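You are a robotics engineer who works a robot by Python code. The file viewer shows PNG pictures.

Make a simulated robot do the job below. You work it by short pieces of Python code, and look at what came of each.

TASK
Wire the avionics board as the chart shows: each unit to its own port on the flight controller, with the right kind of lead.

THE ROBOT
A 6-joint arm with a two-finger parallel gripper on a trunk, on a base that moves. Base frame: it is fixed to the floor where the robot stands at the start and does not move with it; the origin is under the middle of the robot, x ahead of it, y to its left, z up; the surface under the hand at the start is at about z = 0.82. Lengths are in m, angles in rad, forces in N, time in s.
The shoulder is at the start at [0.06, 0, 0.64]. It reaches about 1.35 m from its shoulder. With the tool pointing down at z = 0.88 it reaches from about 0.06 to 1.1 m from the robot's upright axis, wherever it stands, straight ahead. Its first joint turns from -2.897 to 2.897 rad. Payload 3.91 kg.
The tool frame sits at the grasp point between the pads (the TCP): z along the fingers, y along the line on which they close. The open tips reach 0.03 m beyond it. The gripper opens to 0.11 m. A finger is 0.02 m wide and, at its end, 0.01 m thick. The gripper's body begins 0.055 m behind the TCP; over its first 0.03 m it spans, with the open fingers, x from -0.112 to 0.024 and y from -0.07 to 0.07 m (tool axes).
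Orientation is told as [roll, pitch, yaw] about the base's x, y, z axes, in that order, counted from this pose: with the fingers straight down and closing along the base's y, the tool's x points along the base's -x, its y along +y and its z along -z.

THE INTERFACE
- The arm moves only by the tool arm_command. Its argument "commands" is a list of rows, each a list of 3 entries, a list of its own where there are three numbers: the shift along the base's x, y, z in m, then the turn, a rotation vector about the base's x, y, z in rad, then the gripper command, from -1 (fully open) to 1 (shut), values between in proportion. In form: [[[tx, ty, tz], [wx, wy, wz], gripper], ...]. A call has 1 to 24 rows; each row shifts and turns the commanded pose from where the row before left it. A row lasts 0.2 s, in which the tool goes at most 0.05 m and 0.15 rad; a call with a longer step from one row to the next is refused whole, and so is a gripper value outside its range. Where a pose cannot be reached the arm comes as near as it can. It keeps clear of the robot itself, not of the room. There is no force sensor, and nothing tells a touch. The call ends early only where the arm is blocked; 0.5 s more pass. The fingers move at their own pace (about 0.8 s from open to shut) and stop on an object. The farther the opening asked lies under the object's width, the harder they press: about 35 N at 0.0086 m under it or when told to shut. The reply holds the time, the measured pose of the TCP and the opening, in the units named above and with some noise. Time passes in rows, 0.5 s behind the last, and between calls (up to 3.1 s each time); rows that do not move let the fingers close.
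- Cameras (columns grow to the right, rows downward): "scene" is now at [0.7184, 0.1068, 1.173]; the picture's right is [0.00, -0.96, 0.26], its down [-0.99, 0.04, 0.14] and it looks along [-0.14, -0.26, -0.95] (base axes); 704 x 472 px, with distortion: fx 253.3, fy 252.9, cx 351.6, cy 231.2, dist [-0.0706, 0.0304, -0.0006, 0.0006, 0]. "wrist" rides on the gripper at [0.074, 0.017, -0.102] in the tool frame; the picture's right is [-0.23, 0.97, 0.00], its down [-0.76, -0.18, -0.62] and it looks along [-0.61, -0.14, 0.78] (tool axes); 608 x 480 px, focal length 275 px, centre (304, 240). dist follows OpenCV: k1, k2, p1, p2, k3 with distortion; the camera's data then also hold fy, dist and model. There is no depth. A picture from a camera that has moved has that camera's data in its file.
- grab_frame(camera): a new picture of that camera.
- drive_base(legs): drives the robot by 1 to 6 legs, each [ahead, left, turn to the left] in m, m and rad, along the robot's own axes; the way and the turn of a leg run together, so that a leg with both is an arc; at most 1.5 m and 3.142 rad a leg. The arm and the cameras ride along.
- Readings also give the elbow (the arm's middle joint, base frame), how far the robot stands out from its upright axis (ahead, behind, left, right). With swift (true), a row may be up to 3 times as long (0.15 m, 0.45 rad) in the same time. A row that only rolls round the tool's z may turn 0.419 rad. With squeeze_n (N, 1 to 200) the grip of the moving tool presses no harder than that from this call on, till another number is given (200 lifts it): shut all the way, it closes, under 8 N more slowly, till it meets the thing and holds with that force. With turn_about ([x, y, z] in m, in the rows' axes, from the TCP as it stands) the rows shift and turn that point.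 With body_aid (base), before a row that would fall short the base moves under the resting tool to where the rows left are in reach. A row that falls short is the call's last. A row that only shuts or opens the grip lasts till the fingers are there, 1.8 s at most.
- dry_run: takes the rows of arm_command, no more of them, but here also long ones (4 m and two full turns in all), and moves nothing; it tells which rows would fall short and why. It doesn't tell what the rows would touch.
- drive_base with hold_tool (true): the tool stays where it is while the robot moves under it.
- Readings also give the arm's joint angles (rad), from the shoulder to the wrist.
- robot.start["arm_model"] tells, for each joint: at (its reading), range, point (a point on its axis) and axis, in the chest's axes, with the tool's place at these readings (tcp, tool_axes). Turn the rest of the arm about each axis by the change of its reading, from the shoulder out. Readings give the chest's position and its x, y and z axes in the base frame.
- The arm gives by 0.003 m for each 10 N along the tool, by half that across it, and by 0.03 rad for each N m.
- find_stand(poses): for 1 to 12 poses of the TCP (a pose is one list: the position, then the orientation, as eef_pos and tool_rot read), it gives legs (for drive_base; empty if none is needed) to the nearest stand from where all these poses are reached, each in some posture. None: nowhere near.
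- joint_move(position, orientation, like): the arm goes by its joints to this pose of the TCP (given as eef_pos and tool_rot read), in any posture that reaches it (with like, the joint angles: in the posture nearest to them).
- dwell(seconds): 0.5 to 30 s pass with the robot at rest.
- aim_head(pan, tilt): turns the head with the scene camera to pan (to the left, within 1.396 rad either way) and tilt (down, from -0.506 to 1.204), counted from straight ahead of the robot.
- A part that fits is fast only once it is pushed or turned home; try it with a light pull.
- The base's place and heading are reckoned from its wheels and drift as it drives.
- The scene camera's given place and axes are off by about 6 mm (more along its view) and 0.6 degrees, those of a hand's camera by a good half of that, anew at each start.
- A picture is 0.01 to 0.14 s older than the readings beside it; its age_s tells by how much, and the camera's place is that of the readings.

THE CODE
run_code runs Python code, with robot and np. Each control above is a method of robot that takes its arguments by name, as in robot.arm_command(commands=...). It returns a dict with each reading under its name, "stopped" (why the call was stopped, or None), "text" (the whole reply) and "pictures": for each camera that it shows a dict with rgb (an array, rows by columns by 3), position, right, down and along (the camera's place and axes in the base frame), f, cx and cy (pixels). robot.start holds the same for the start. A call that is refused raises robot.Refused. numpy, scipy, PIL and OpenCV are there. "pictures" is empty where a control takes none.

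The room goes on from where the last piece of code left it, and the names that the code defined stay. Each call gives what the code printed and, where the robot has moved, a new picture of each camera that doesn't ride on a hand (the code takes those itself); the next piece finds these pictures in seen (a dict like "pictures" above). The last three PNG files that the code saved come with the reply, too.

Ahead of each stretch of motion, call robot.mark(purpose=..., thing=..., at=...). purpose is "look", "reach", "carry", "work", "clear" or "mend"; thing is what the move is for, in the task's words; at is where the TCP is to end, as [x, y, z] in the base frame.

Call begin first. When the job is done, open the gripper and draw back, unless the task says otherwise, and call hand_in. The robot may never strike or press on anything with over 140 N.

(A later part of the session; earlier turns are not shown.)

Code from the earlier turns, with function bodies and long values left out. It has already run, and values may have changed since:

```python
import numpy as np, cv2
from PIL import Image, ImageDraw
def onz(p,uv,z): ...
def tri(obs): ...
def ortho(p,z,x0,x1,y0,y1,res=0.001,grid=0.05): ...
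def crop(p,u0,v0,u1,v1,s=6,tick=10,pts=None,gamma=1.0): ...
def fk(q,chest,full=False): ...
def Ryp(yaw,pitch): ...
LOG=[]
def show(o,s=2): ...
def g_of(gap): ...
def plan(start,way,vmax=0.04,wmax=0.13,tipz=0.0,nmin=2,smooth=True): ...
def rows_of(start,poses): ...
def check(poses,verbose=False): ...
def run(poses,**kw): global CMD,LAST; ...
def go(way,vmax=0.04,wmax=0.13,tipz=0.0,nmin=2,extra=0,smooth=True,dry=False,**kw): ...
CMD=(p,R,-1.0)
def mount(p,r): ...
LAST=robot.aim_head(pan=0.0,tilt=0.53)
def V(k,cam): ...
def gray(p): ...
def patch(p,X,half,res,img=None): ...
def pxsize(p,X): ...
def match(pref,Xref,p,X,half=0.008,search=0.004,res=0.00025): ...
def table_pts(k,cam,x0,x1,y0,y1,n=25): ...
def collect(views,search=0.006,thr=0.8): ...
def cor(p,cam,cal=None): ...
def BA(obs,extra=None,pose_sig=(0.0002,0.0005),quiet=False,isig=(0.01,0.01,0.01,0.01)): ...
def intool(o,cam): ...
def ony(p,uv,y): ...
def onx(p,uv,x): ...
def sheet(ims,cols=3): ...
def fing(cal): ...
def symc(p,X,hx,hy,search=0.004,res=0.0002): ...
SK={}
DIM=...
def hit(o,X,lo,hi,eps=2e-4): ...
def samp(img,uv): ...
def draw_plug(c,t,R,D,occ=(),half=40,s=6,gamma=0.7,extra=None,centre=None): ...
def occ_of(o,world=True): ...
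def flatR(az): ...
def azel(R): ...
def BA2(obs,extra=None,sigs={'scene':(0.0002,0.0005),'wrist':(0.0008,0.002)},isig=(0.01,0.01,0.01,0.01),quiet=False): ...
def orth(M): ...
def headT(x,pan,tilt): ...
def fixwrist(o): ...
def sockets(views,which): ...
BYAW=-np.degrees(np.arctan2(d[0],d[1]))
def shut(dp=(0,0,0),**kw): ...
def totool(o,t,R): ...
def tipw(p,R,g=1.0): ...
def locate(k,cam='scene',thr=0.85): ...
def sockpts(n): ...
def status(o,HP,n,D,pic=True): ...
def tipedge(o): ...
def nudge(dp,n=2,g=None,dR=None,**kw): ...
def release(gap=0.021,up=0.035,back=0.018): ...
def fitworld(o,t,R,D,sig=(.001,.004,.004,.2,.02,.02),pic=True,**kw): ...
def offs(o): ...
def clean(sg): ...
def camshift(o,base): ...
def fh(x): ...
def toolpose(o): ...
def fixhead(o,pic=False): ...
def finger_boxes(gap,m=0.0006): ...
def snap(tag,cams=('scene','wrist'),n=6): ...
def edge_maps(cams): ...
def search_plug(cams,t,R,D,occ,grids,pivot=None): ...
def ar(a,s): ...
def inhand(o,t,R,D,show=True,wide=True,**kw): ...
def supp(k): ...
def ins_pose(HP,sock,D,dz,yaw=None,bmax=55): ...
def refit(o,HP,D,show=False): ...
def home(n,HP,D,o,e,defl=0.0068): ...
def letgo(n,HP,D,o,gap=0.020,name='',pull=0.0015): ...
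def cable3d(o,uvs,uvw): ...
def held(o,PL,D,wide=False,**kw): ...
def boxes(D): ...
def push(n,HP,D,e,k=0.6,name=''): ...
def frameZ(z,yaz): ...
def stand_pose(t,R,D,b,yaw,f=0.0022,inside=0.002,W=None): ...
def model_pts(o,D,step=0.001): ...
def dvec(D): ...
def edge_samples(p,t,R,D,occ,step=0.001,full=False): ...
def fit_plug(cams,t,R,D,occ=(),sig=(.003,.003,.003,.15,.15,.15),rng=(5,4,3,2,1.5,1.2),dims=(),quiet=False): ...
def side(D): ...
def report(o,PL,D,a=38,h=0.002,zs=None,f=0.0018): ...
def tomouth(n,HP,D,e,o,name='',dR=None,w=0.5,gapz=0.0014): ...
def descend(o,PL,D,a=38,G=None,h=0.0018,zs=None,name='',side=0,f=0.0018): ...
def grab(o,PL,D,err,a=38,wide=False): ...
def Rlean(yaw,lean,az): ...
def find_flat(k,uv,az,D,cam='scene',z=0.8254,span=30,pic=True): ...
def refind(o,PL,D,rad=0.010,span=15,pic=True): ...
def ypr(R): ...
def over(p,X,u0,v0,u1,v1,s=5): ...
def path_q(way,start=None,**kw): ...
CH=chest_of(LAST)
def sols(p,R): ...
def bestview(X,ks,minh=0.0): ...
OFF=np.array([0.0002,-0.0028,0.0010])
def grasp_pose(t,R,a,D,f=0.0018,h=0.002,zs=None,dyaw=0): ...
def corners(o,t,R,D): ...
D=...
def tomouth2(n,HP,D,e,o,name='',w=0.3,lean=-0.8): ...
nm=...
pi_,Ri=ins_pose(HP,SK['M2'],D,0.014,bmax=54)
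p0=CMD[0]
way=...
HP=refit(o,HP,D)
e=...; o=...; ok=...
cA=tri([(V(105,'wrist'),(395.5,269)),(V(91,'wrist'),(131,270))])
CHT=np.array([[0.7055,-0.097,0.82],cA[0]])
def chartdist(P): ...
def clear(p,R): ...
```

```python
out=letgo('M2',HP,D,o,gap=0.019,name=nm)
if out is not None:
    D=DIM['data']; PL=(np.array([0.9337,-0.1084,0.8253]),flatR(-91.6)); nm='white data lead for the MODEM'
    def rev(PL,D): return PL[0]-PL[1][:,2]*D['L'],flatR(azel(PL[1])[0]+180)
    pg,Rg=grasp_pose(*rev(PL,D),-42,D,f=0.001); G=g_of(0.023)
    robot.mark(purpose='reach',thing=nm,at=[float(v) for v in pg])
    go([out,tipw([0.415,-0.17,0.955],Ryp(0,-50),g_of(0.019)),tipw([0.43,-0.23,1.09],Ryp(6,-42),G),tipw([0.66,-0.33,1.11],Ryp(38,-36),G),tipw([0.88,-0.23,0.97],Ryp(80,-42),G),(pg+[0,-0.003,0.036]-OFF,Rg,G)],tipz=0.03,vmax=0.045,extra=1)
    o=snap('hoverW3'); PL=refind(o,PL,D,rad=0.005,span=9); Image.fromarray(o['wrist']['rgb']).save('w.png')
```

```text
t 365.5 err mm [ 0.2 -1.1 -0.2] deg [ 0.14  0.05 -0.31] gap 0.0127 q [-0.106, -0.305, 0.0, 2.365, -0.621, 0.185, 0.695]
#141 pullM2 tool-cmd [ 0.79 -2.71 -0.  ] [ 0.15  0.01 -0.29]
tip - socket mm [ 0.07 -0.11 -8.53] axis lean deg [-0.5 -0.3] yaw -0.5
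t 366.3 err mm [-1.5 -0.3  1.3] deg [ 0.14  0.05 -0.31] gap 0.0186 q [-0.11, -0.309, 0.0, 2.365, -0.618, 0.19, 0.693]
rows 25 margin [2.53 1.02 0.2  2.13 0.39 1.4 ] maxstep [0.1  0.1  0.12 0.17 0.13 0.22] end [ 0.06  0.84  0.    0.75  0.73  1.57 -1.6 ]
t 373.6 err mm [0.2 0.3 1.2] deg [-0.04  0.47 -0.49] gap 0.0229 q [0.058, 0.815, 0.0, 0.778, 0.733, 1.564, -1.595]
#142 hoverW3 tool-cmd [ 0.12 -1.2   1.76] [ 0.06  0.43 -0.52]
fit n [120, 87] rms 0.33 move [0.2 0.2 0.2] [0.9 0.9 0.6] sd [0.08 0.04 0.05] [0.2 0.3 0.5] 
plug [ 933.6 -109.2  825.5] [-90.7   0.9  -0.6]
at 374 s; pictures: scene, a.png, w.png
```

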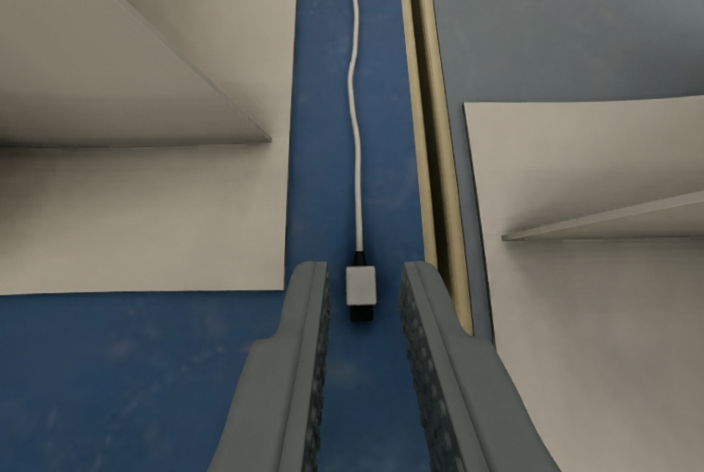

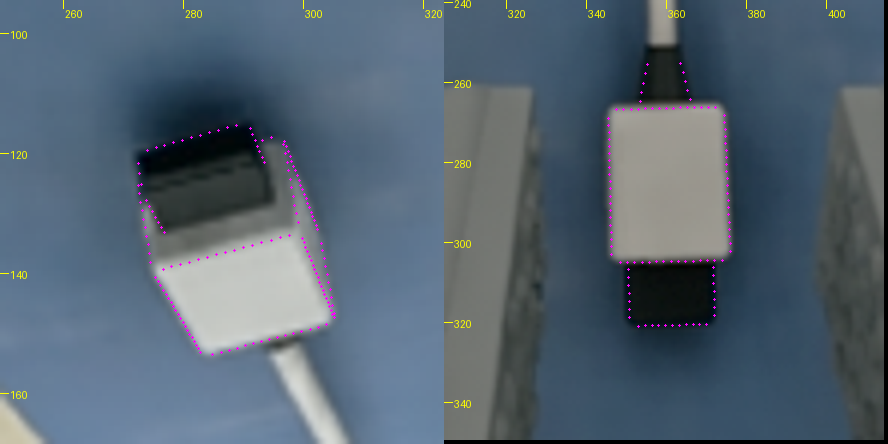

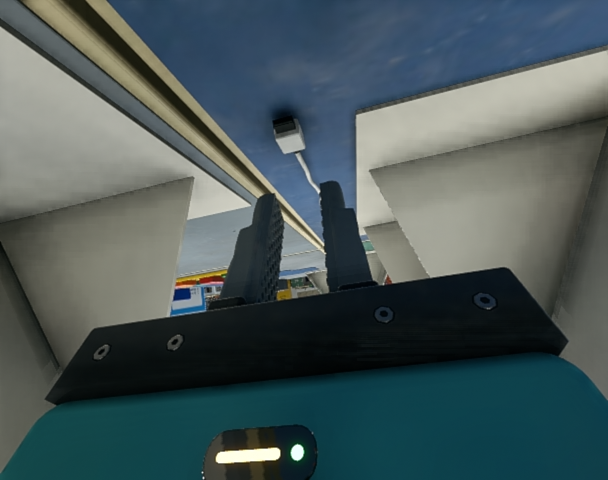

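```python
PL=(PL[0],flatR(azel(PL[1])[0])); pg,Rg=grasp_pose(*rev(PL,D),-42,D,f=0.001,h=0.0022); off=np.array([0.0002,-0.0015,0.0015])
go([(pg-off+[0,0,0.012],Rg,G),(pg-off,Rg,G)],vmax=0.015,tipz=0.025)
shut(); print(LAST['finger_gap'])
o=snap('pinchW3',n=3); PL=fitworld(o,*PL,D,sig=(.001,.003,.003,.1,.05,.03)); HP=totool(o,*PL)
if 0.0115<LAST['finger_gap']<0.014:
    p0,R0,_=CMD; pe=p0+[-0.04,-0.345,0.0003]; Re=Ryp(ypr(R0)[0]-7,-42)
    robot.mark(purpose='carry',thing=nm+', out from behind the chart',at=[float(v) for v in pe])
    go([(p0+[0,-0.03,0.006],R0,1.0),(p0+[-0.012,-0.17,0.008],Ryp(ypr(R0)[0]-4,-42),1.0),(pe+[0.003,0.03,0.005],Re,1.0),(pe,Re,1.0)],vmax=0.03,tipz=0.03)
    o=snap('outW3',n=3); tt,Rt=toolpose(o); PL=(tt+Rt@HP[0],Rt@HP[1]); print(PL[0],azel(PL[1])); Image.fromarray(o['wrist']['rgb']).save('w.png')
```

```text
rows 4 margin [2.8  1.23 0.74 2.13 0.44 1.34] maxstep [0.   0.01 0.02 0.   0.01 0.02] end [ 0.06  0.83  0.    0.83  0.73  1.53 -1.66]
t 374.9 err mm [ 0.  -0.9  1.2] deg [ 0.06  0.42 -0.57] gap 0.0229 q [0.058, 0.82, 0.0, 0.834, 0.735, 1.529, -1.648]
t 375.5 err mm [ 0.3 -1.2  1.6] deg [ 0.01  0.6  -0.36] gap 0.0128 q [0.058, 0.822, 0.0, 0.831, 0.735, 1.532, -1.648]
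0.0128
#143 pinchW3 tool-cmd [ 1.27 -2.34  1.64] [ 0.11  0.55 -0.49]
fit n [58, 49] rms 0.29 move [ 0.3 -0.5 -0.1] [-0.9  0.5  0.8] sd [0.06 0.06 0.04] [0.2 0.4 0.8] 
plug [ 934.1 -109.1  825.7] [-91.6   0.5  -0.8]
IK miss 0.0031027767022631264 [ 0.93300744 -0.22308523  0.85704585]
IK miss 0.011462718626883217 [ 0.93173962 -0.23072017  0.85708637]
IK miss 0.019601622459440356 [ 0.93021592 -0.2385505   0.85711802]
IK miss 0.02746950015922872 [ 0.92846456 -0.24709541  0.85715518]
IK miss 0.03502094476757949 [ 0.9265148  -0.25687736  0.85721045]
IK miss 0.042215832537249996 [ 0.92439742 -0.26842184  0.85729461]
IK miss 0.04902292498662472 [ 0.92214509 -0.28225709  0.85741653]
IK miss 0.050223947830399636 [ 0.91747181 -0.30700147  0.85738931]
IK miss 0.049841008699197296 [ 0.91189928 -0.33626915  0.85709241]
IK miss 0.050548043032369254 [ 0.90663301 -0.36559114  0.85662796]
IK miss 0.05231848801931604 [ 0.90174475 -0.39497494  0.85597931]
IK miss 0.055230854741339645 [ 0.89740802 -0.424438    0.85507706]
IK miss 0.05892619801011586 [ 0.89456508 -0.44942108  0.85245964]
IK miss 0.061081427175371905 [ 0.89336579 -0.46250063  0.84976714]
rows 21 margin [ 2.52  0.85  0.13  1.89 -0.51 -0.15] maxstep [0.03 0.11 0.21 0.06 0.12 0.15] end [ 0.35  1.21  0.    0.16  0.75  2.51 -3.15]
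NOT MOVED
#144 outW3 tool-cmd [ 1.27 -2.34  1.64] [ 0.11  0.55 -0.49]
[ 0.93413467 -0.10914489  0.82574665] [-91.6   0.5  -0.8]
at 376 s; pictures: scene, a.png, w.png
```

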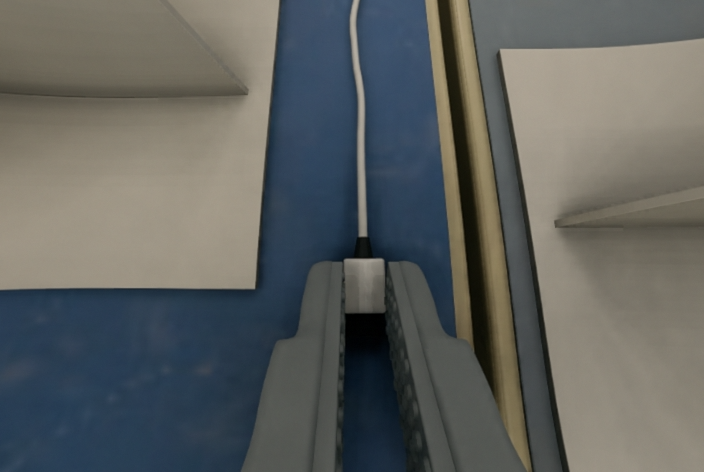

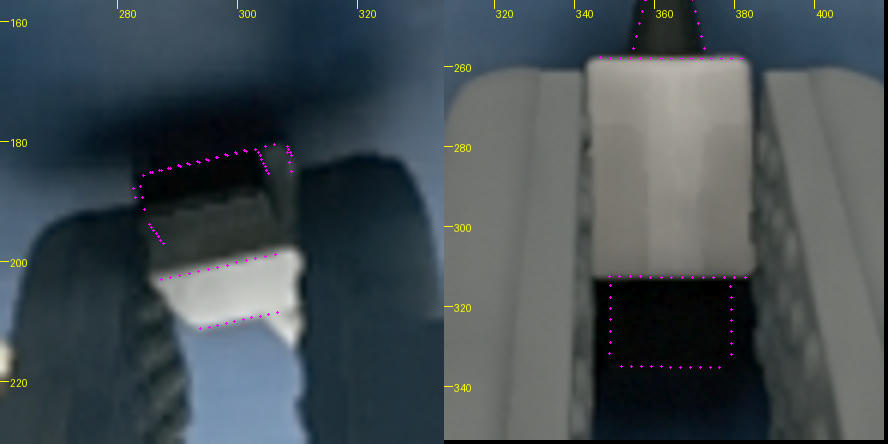

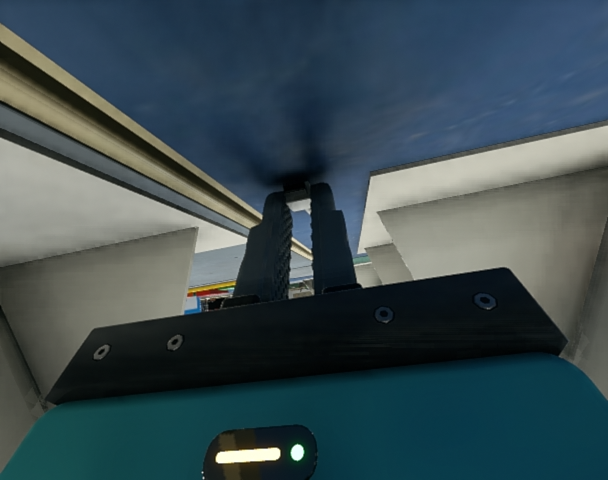

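```python
import types,dis
def gl(code):
    s={i.argval for i in dis.get_instructions(code) if i.opname=='LOAD_GLOBAL'}
    for c_ in code.co_consts:
        if isinstance(c_,types.CodeType): s|=gl(c_)
    return s
use={}
for n_,f_ in list(globals().items()):
    if isinstance(f_,types.FunctionType) and f_.__code__.co_filename.startswith('code'):
        for g_ in gl(f_.__code__):
            if g_ in globals() and not callable(globals()[g_]) and not isinstance(globals()[g_],types.ModuleType): use.setdefault(g_,[]).append(n_)
for k_,v_ in use.items(): print(k_,v_)
print(R0); print(Ryp(0,0))
```

```text
LAST ['snap']
LOG ['snap', 'fing', 'supp', 'bestview']
robot ['snap', 'push', 'letgo', 'descend', 'tomouth']
CMD ['snap', 'shut', 'nudge', 'release', 'push', 'letgo', 'descend', 'tomouth', 'path_q']
PTS ['collect', 'locate']
HX ['toolpose', 'supp']
BOFF ['toolpose', 'fh']
FOBS ['fing']
FP ['fing']
NOMT ['fing']
YC ['finger_boxes', 'corners', 'tipedge']
XC ['finger_boxes', 'grasp_pose', 'corners', 'tipedge', 'stand_pose']
ZS ['grasp_pose']
RC0 ['headT']
P3 ['fh']
HD ['fh']
P1 ['fh']
MT ['fixwrist']
MR ['fixwrist']
SH ['sockets']
ZT ['sockets']
SK ['sockets', 'sockpts', 'status']
KIND ['sockets', 'sockpts']
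BYAW ['ins_pose', 'sockpts', 'status', 'tomouth2']
SR ['sockpts']
s9 ['back', 'clean']
g9 ['clean']
SIL ['clean', 'camshift']
OFF ['descend', 'tomouth']
CH ['sols', 'clear']
q0 ['sols']
CHT ['chartdist']
[[-0.009079   -0.99992537  0.00817477]
 [-0.74308936  0.012217    0.66908067]
 [-0.66913061  0.         -0.74314483]]
[[-0.009079   -0.99992537  0.00817477]
 [-0.74308936  0.012217    0.66908067]
 [-0.66913061  0.         -0.74314483]]
at 376 s; pictures: none, as the robot has not moved
```

```python
R0=np.diag([-1.,1,-1])
use={}
for n_,f_ in list(globals().items()):
    if isinstance(f_,types.FunctionType) and f_.__globals__ is globals() or getattr(f_,'__name__','') in('go','Ryp','plan','check','run','fk','ik'):
        if not hasattr(f_,'__code__'): continue
        for g_ in gl(f_.__code__):
            if g_ in globals() and not callable(globals()[g_]) and not isinstance(globals()[g_],types.ModuleType): use.setdefault(g_,[]).append(n_)
print(sorted(use)); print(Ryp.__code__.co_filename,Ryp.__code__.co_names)
print(ypr(Ryp(30,-42)),np.abs(Ryp(*ypr(CMD[1]))-CMD[1]).max())
p0,Rc,_=CMD; yw=float(ypr(Rc)[0]); pe=p0+[-0.055,-0.345,0.0003]; Re=Ryp(yw-9,-42)
way=[(p0+[0,-0.03,0.006],Rc,1.0),(p0+[-0.015,-0.17,0.008],Ryp(yw-5,-42),1.0),(pe+[0.005,0.03,0.005],Re,1.0),(pe,Re,1.0)]
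go(way,vmax=0.03,tipz=0.03,dry=True)
```

```text
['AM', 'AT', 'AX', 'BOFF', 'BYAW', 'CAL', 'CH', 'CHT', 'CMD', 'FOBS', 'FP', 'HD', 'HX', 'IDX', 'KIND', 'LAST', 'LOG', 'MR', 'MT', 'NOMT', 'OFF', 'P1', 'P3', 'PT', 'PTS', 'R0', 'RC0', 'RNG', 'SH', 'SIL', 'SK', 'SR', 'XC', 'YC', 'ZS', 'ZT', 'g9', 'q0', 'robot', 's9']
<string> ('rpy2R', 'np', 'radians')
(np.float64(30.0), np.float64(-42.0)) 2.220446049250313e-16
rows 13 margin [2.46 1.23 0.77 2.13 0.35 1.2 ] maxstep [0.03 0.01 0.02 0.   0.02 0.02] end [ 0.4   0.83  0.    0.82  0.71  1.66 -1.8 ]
at 376 s; pictures: none, as the robot has not moved
```

```python
robot.mark(purpose='carry',thing=nm+', out from behind the chart',at=[float(v) for v in pe])
go(way,vmax=0.03,tipz=0.03)
o=snap('outW3',n=3); tt,Rt=toolpose(o); PL=(tt+Rt@HP[0],Rt@HP[1]); print(PL[0],azel(PL[1])); Image.fromarray(o['wrist']['rgb']).save('w.png')
```

```text
rows 13 margin [2.46 1.23 0.77 2.13 0.35 1.2 ] maxstep [0.03 0.01 0.02 0.   0.02 0.02] end [ 0.4   0.83  0.    0.82  0.71  1.66 -1.8 ]
t 379.4 err mm [-0.1 -1.2  0. ] deg [ 0.11  0.28 -0.33] gap 0.0128 q [0.403, 0.826, 0.0, 0.826, 0.716, 1.656, -1.791]
#145 outW3 tool-cmd [ 1.01 -2.02  0.93] [ 0.19  0.3  -0.32]
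[ 0.88061995 -0.45387978  0.82533922] [-100.4    0.5   -1. ]
at 379 s; pictures: scene, w.png
```

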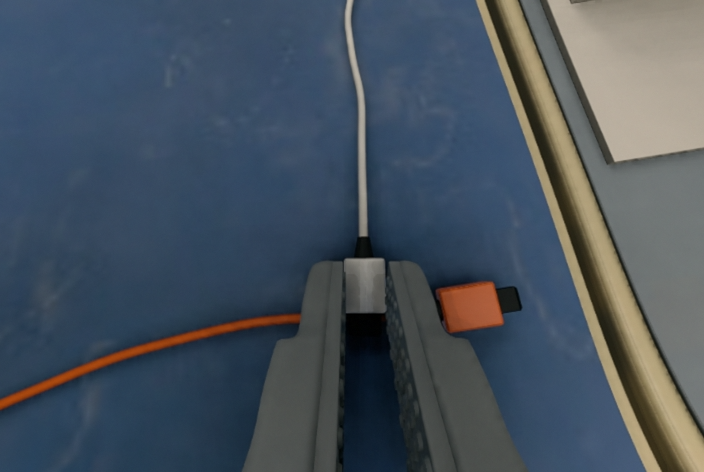

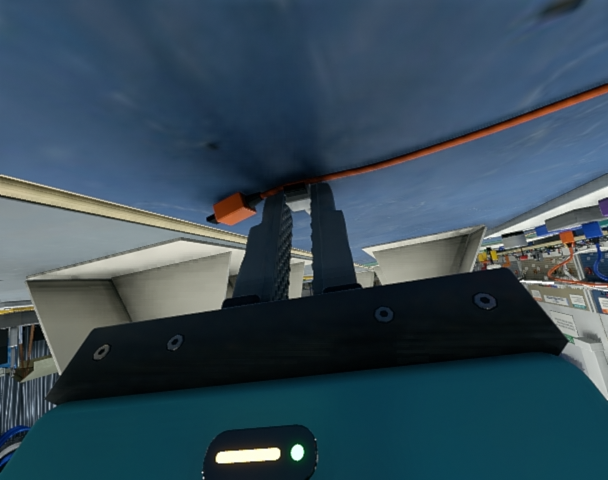

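```python
p0,Rc,_=CMD; dv=-PL[1][:,2]*0.025; dv[2]=0
robot.mark(purpose='carry',thing=nm+', out from behind the chart',at=[float(v) for v in p0+dv])
run([(p0+dv*0.4+[0,0,0.002],Rc,1.0),(p0+dv*0.85+[0,0,0.002],Rc,1.0),(p0+dv+[0,0,0.0003],Rc,1.0),(p0+dv+[0,0,0.0003],Rc,G)])
PL=(PL[0]+dv,flatR(azel(PL[1])[0])); PL[0][2]=0.8253
pg,Rg=grasp_pose(*PL,38,D,f=0.0022); yw=float(ypr(Rg)[0]); tp=pg+Rg[:,2]*0.03
robot.mark(purpose='reach',thing=nm,at=[float(v) for v in pg])
go([tipw(tp+[0,0,0.016],Ryp(yw,-20),G),tipw(tp+[0,0,0.02],Ryp(yw,15),G),(pg+[0,0,0.016]-OFF,Rg,G)],tipz=0.03,wmax=0.145)
o=snap('hoverW3b'); PL=refind(o,PL,D,rad=0.006,span=15); Image.fromarray(o['wrist']['rgb']).save('w.png')
```

```text
t 380.5 err mm [ 0.9 -0.2  0.6] deg [ 0.14  0.45 -0.35] gap 0.0229 q [0.379, 0.813, 0.0, 0.848, 0.717, 1.637, -1.777]
rows 11 margin [2.48 1.25 0.74 2.15 0.37 1.22] maxstep [0.03 0.01 0.02 0.15 0.01 0.04] end [ 0.08  0.78  0.    0.86 -0.66  1.58 -1.43]
t 383.2 err mm [ 0.5 -1.8  1. ] deg [ 0.36 -0.3  -0.36] gap 0.0229 q [0.08, 0.777, 0.0, 0.866, -0.651, 1.576, -1.431]
#146 hoverW3b tool-cmd [ 1.61 -2.33  1.6 ] [ 0.36 -0.24 -0.39]
fit n [133, 95] rms 0.29 move [ 0.2 -0.3 -0.4] [ 0.3 -0.   0.8] sd [0.07 0.07 0.06] [0.3 0.3 0.4] 
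plug [ 884.5 -432.7  825.5] [-100.1   -0.    -0.8]
at 383 s; pictures: scene, a.png, w.png
```

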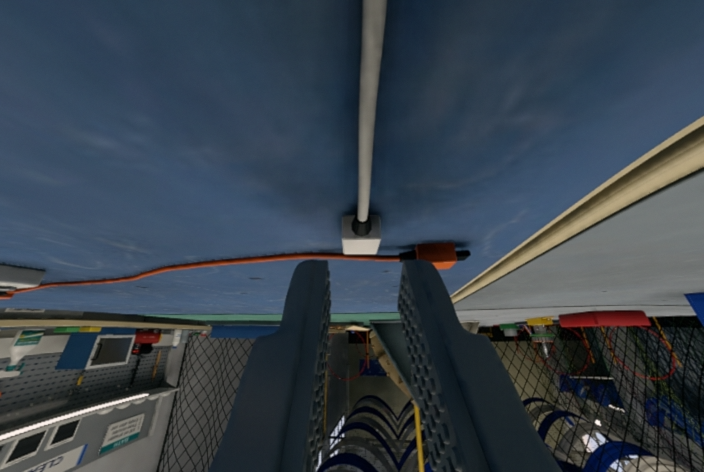

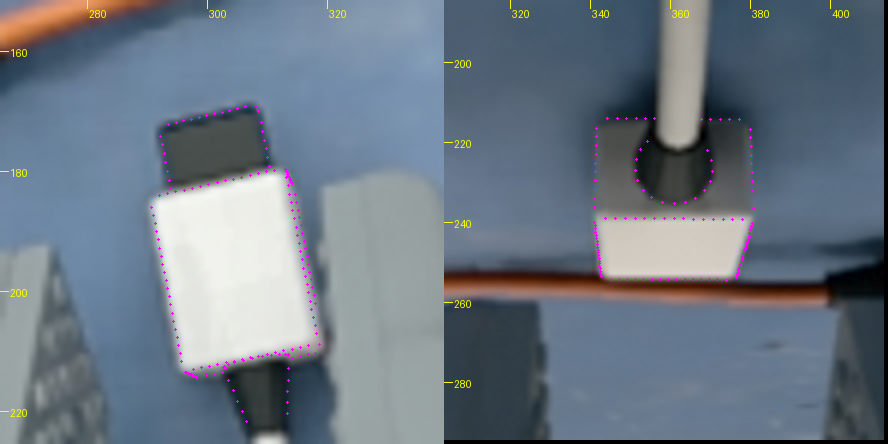

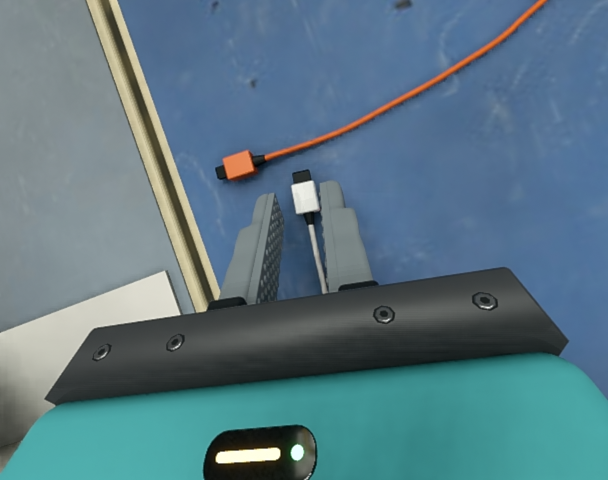

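```python
PL=(PL[0],flatR(azel(PL[1])[0]))
pg,Rg=grasp_pose(*PL,38,D,f=0.0022,h=0.0018); pc=pg-(0.6*offs(o)+0.4*OFF)
go([(pc,Rg,G)],vmax=0.01,tipz=0.025)
o=snap('down'); PL,err=report(o,PL,D,38,0.0018,None,0.0022)
if np.abs(err).max()<0.003: o,HP=grab(o,PL,D,err)
```

```text
rows 3 margin [2.78 1.28 0.83 2.2  0.43 1.57] maxstep [0.   0.   0.02 0.01 0.01 0.01] end [ 0.08  0.78  0.    0.9  -0.66  1.54 -1.42]
t 384.3 err mm [-0.3  0.2 -0.2] deg [ 0.32 -0.24 -0.12] gap 0.0229 q [0.082, 0.77, 0.0, 0.911, -0.654, 1.539, -1.417]
#147 down tool-cmd [ 1.16 -1.71  0.3 ] [ 0.34 -0.23 -0.17]
fit n [138, 95] rms 0.32 move [-0.4 -0.1  0.1] [ 0.5  0.3 -0.6] sd [0.06 0.07 0.05] [0.3 0.3 0.4] 
plug [ 884.6 -432.7  825.1] [-99.6   0.3   0.6]
c1: s -0.7 depth 8.8 side 0.2 | c2 behind front 3.2 | z of c1 821.1
off [ 0.2  0.8 -1.1] yaw off -0.7
t 384.9 err mm [ 1.  -0.2 -0.7] deg [ 0.34 -0.11 -0.05] gap 0.0127 q [0.084, 0.77, 0.0, 0.908, -0.653, 1.543, -1.419]
#148 shut tool-cmd [ 1.46 -1.34  0.7 ] [ 0.39 -0.15 -0.17]
expected angle 52.7 [ 6.7  0.  38.2]
fit n [64, 49] rms 0.35 move [ 0.3  0.4 -0.2] [ 0.2  0.9 -0.2] sd [0.06 0.09 0.06] [0.3 0.3 0.5] 
in hand [ 7.35  0.36 37.44] angle 52.6 side tilt -0.2 twist -0.2 tip [13.31  0.34 41.99]
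c1: s -0.5 depth 8.6 side -0.1 | c2 behind front 3.0 | z of c1 822.3
at 385 s; pictures: scene, a.png
```

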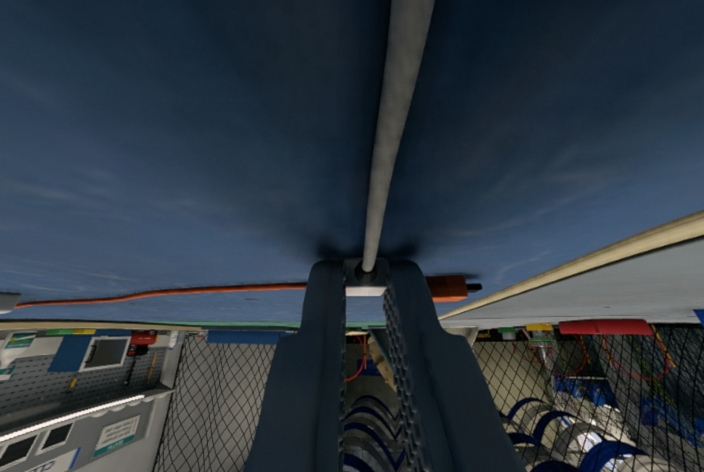

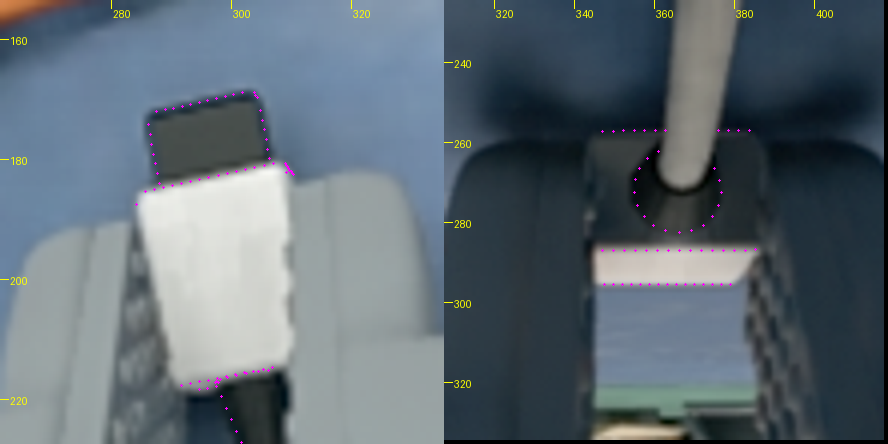

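```python
p0=CMD[0]; nm='white data lead, MODEM plug'
way=[(p0+[-0.003,-0.003,0.024],CMD[1],1.0),tipw([0.85,-0.465,0.925],Ryp(72,22)),tipw([0.775,-0.49,1.06],Ryp(45,-6)),tipw([0.66,-0.485,1.185],Ryp(0,-22)),tipw([0.52,-0.445,1.205],Ryp(-55,-22)),tipw([0.435,-0.40,1.185],Ryp(-90,-22))]
robot.mark(purpose='carry',thing=nm,at=[float(v) for v in ins_pose(HP,SK['uMODEM'],D,0)[0]])
c0=LAST['clock']; go(way,tipz=0.03,vmax=0.03,wmax=0.12,extra=1)
if LAST['clock']!=c0:
    o=snap('hangW3',n=1); Image.fromarray(o['wrist']['rgb']).save('w.png')
```

```text
rows 32 margin [2.45 1.29 0.59 2.2  0.18 1.52] maxstep [0.03 0.05 0.07 0.09 0.06 0.13] end [ 0.21 -0.07  0.    1.4  -0.38  1.71  1.3 ]
t 392.4 err mm [-0.2 -0.5  0.9] deg [-0.35  0.   -0.47] gap 0.0127 q [0.211, -0.063, 0.0, 1.403, -0.386, 1.707, 1.306]
#149 hangW3 tool-cmd [ 0.61 -2.13  0.73] [-0.37 -0.14 -0.52]
at 393 s; pictures: scene, w.png
```

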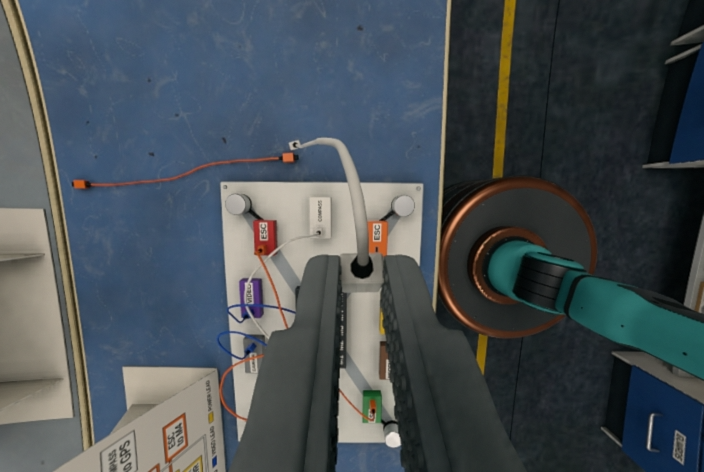

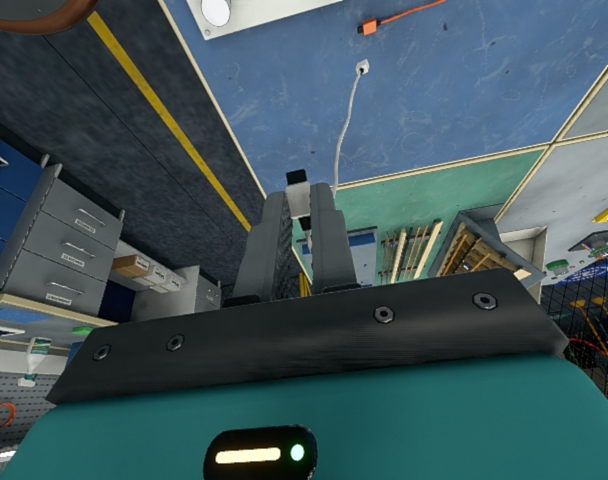

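```python
print(tri([(V(149,'scene'),(295,145)),(V(149,'wrist'),(362,68))]))
o=snap('hangW3b',n=1); k=len(LOG)-1
sheet([crop(V(k,'scene'),290,110,420,260,s=6),crop(V(k,'wrist'),230,0,380,150,s=6)],2).save('a.png')
```

```text
(array([ 0.51542072, -0.50119751,  0.91548159]), [array([-1.85, -0.23]), array([-1.94,  0.09])])
#150 hangW3b tool-cmd [ 0.54 -2.23  0.93] [-0.37 -0.19 -0.5 ]
at 396 s; pictures: a.png
```

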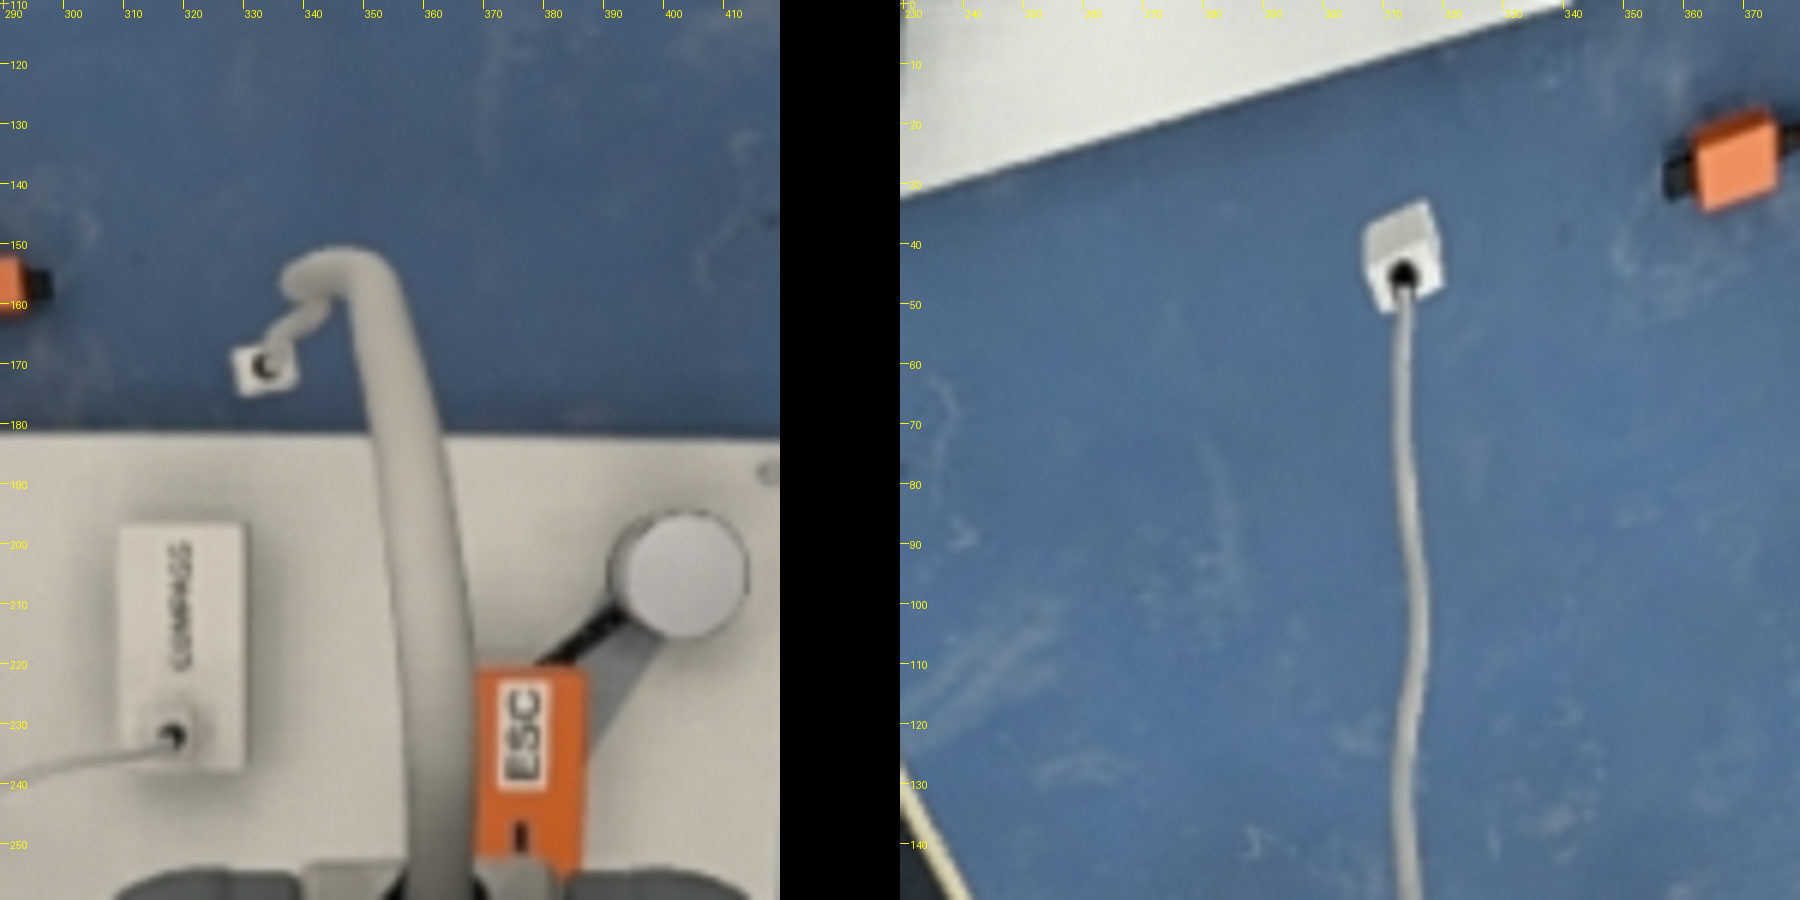

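```python
print(tri([(V(150,'scene'),(333.7,170.5)),(V(150,'wrist'),(313.3,44.8))]))
o=snap('hangW3c',n=1); k=len(LOG)-1
sheet([crop(V(k,'scene'),310,130,400,220,s=7),crop(V(k,'wrist'),255,0,345,90,s=7)],2).save('a.png')
p=V(k,'scene'); print('compass',onz(p,[(309,197),(330.5,197),(330.5,237.5)],0.8507).round(3),'esc',onz(p,[(368,221),(387.5,221)],0.8507).round(3),'edge',onz(p,[(340,182),(380,182.5)],0.829).round(3))
```

```text
(array([ 0.46194421, -0.46825867,  0.89596612]), [array([0.13, 0.02]), array([ 0.15, -0.02])])
#151 hangW3c tool-cmd [ 0.54 -2.33  0.93] [-0.37 -0.19 -0.5 ]
compass [[ 0.506 -0.431  0.851]
 [ 0.471 -0.43   0.851]
 [ 0.472 -0.363  0.851]] esc [[ 0.409 -0.391  0.851]
 [ 0.377 -0.39   0.851]] edge [[ 0.456 -0.456  0.829]
 [ 0.387 -0.455  0.829]]
at 398 s; pictures: a.png
```

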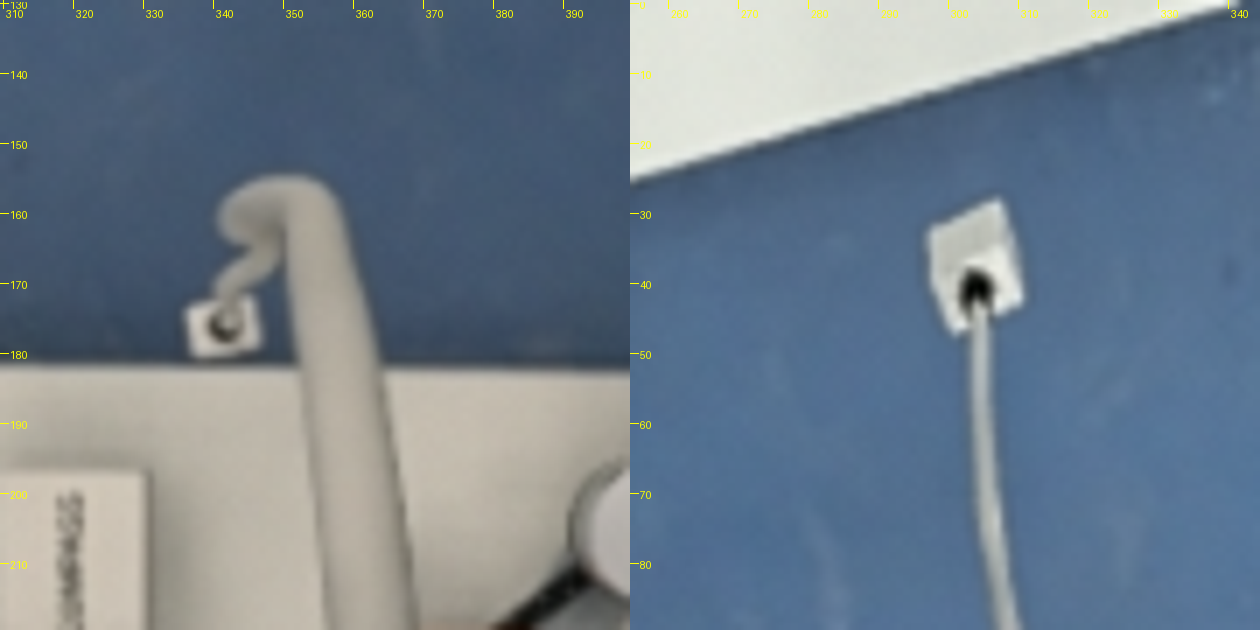

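```python
X=tri([(V(151,'scene'),(341.7,176)),(V(151,'wrist'),(304,40.2))])[0]; print(X)
pi_,Ri=ins_pose(HP,SK['uMODEM'],D,0.011)
dx,dy=0.433-(X[0]-0.435),-0.447-(X[1]+0.40); ztd=1.185-(X[2]-0.026-0.829); print(dx,dy,ztd)
way=[tipw([dx,dy-0.004,ztd+0.008],Ryp(-90,-22)),tipw([dx-0.006,dy+0.04,ztd-0.06],Ryp(-86,-28)),tipw([0.39,-0.265,1.0],Ryp(-58,-40)),tipw([0.37,-0.185,0.93],Ryp(-18,-50)),(pi_-OFF+[0,-0.004,0.026],Ryp(-3,-52),1.0),(pi_-OFF,Ri,1.0)]
c0=LAST['clock']; go(way,tipz=0.03,vmax=0.02,extra=1)
if LAST['clock']!=c0:
    o=snap('hoverMODEM'); HP=refit(o,HP,D); e=status(o,HP,'uMODEM',D); Image.fromarray(o['wrist']['rgb']).save('w.png')
```

```text
[ 0.45106501 -0.46055883  0.89520967]
0.4169349927976073 -0.3864411720631449 1.1447903303002196
rows 24 margin [2.61 0.94 0.11 2.11 0.3  1.56] maxstep [0.04 0.04 0.06 0.13 0.12 0.2 ] end [-0.21 -0.52  0.    2.46 -0.58  0.35  0.7 ]
t 404.2 err mm [-0.9 -1.8  0.3] deg [ 0.31 -0.01 -0.37] gap 0.0127 q [-0.204, -0.52, 0.0, 2.461, -0.564, 0.349, 0.686]
#152 hoverMODEM tool-cmd [-0.25 -3.06  0.82] [ 0.33  0.06 -0.43]
fit n [60, 46] rms 0.3 move [ 0.7 -0.2 -0. ] [0.2 2.4 0.2] sd [0.06 0.06 0.08] [0.2 0.2 0.4] 
in hand [ 7.77  0.19 36.88] angle 55.0 tip [13.91  0.13 41.19]
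tip - socket mm [-1.51 -0.44 10.8 ] axis lean deg [-2.5 -0. ] yaw -0.4
at 404 s; pictures: scene, a.png, w.png
```

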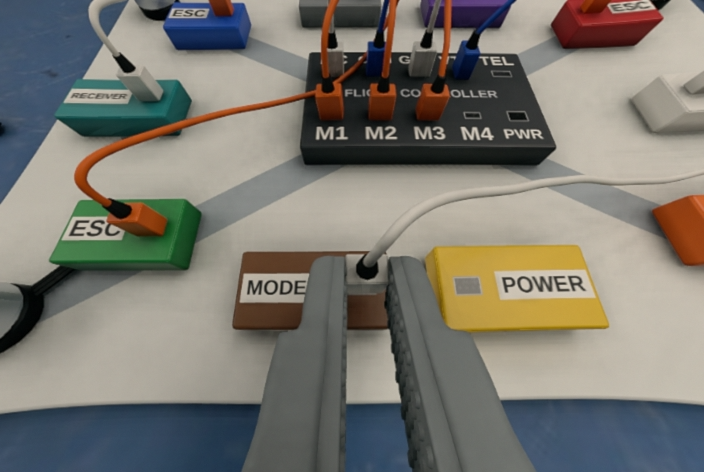

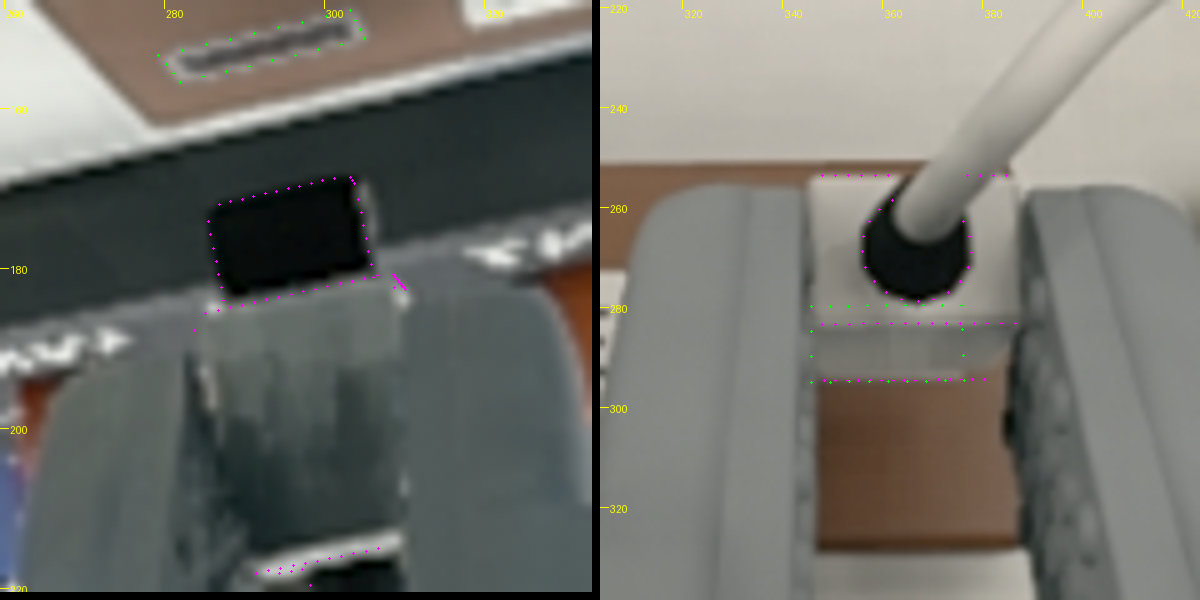

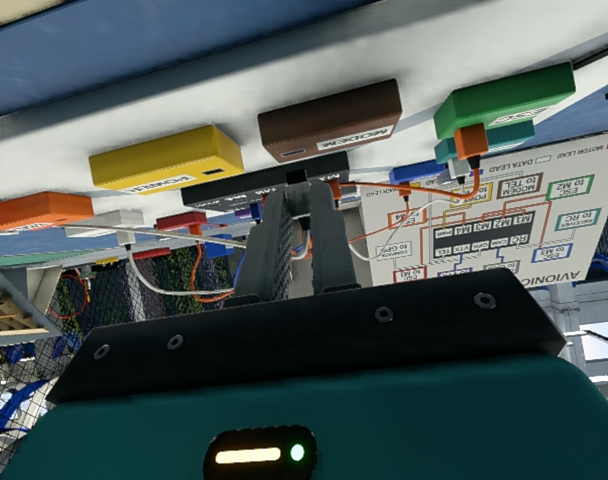

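```python
o,e=tomouth2('uMODEM',HP,D,e,o,name=nm,lean=-1.0)
ok=False
if abs(e[:2]).max()<0.0011 and e[2]>0.0003: o,e,ok=push('uMODEM',HP,D,e,k=0.8,name=nm)
print(ok)
```

```text
dR [ 0.  -1.5  0. ]
t 405.3 err mm [ 0.3 -1.4  1. ] deg [ 0.28  0.07 -0.42] gap 0.0127 q [-0.208, -0.513, 0.0, 2.484, -0.679, 0.305, 0.803]
#153 mouthuMODEM tool-cmd [ 1.26 -2.85  1.01] [ 0.31  0.01 -0.45]
tip - socket mm [1.4  0.1  1.57] axis lean deg [-0.9 -0.1] yaw -0.4
False
at 405 s; pictures: scene, a.png
```

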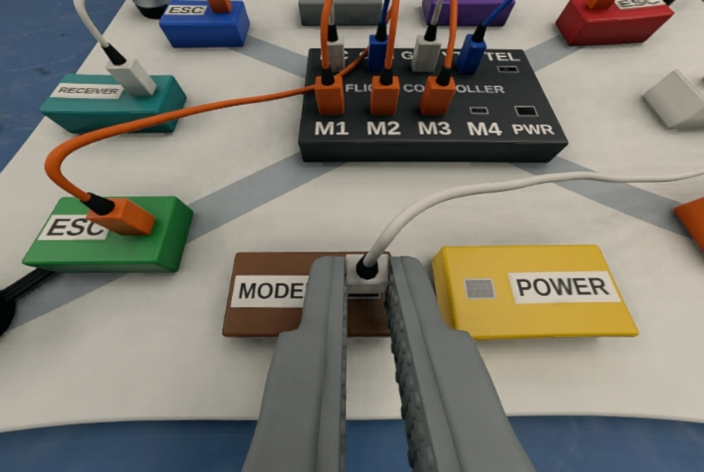

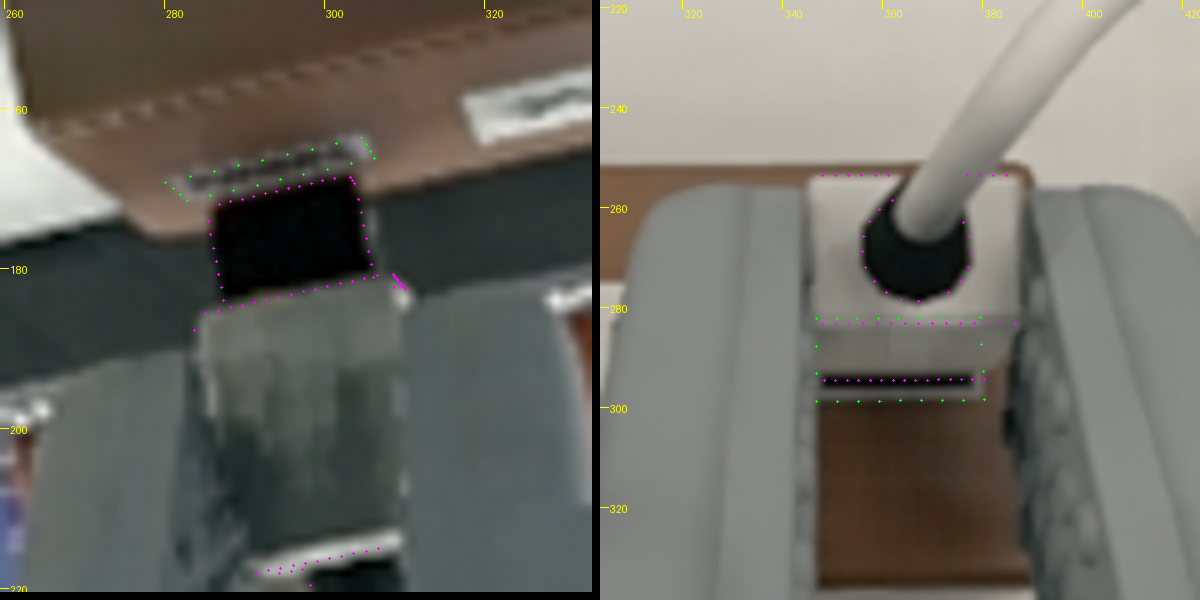

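```python
o,e,ok=push('uMODEM',HP,D,np.array([0.0016,e[1],e[2]]),k=0.95,name=nm); print(ok)
```

```text
t 406.5 err mm [ 0.  -0.5  3.3] deg [ 0.31 -0.28 -0.38] gap 0.0127 q [-0.209, -0.515, 0.0, 2.496, -0.71, 0.295, 0.834]
#154 enteruMODEM tool-cmd [ 0.27 -3.03  3.95] [ 0.34 -0.33 -0.41]
tip - socket mm [-0.9  -0.13 -2.71] axis lean deg [-0.6 -0. ] yaw -0.4
t 407.4 err mm [-0.6 -1.8  8.1] deg [ 0.28 -1.08 -0.43] gap 0.0127 q [-0.211, -0.511, 0.0, 2.51, -0.789, 0.276, 0.915]
#155 homeuMODEM tool-cmd [-0.04 -3.06  7.72] [ 0.31 -1.08 -0.43]
tip - socket mm [-0.75 -0.2  -7.94] axis lean deg [ 0.1 -0.1] yaw -0.4
True
at 407 s; pictures: scene, a.png
```

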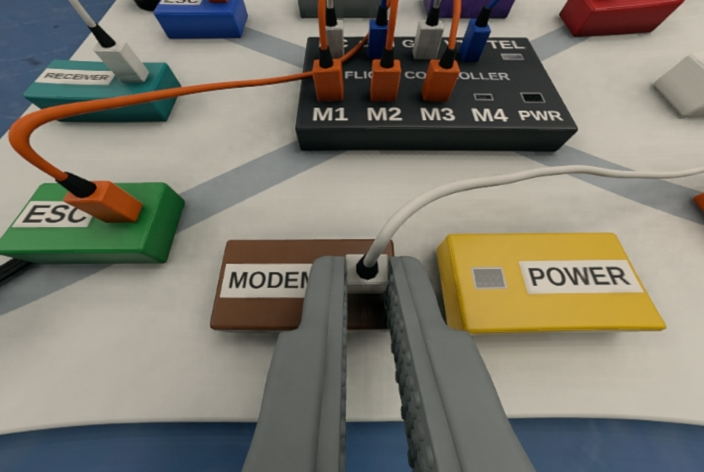

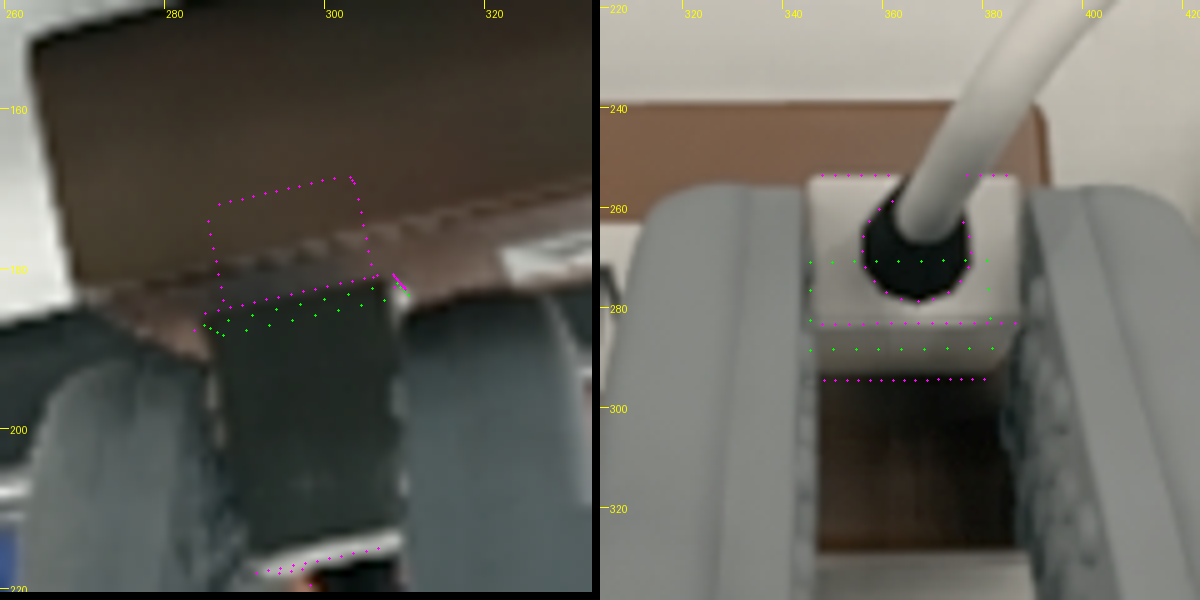

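```python
out=letgo('uMODEM',HP,D,o,gap=0.021,name=nm)
if out is not None:
    nm='white data lead, TEL plug'; G=g_of(0.022)
    robot.mark(purpose='reach',thing=nm,at=[0.435,-0.42,0.86])
    go([out,tipw([0.345,-0.24,0.965],Ryp(28,-28),G),tipw([0.385,-0.385,0.955],Ryp(72,3),G),tipw([0.428,-0.425,0.895],Ryp(90,27),G)],tipz=0.03,extra=1)
    o=snap('hoverW3c'); show(o,2)
```

```text
t 408.2 err mm [-0.3 -2.   0.2] deg [ 0.22  0.13 -0.52] gap 0.0127 q [-0.213, -0.51, 0.0, 2.499, -0.728, 0.298, 0.855]
#156 pulluMODEM tool-cmd [ 0.72 -2.89  0.12] [ 0.18  0.14 -0.61]
tip - socket mm [-0.75 -0.18 -7.87] axis lean deg [-1.1 -0.2] yaw -0.6
t 408.7 err mm [ 0.9 -0.9 -0.3] deg [ 0.04 -0.21 -0.12] gap 0.0207 q [-0.209, -0.51, 0.0, 2.501, -0.73, 0.286, 0.848]
rows 20 margin [2.5  0.9  0.06 2.13 0.61 1.37] maxstep [0.11 0.05 0.07 0.39 0.16 0.49] end [ 0.22 -0.08  0.    1.98 -0.5   1.18 -1.61]
t 413.9 err mm [ 0.9 -0.6 -0.9] deg [ 0.19 -0.05 -0.42] gap 0.0217 q [0.229, -0.089, 0.0, 1.981, -0.496, 1.187, -1.611]
#157 hoverW3c tool-cmd [ 1.6  -2.32 -0.12] [ 0.18 -0.06 -0.4 ]
at 414 s; pictures: scene, s.png, w.png
```

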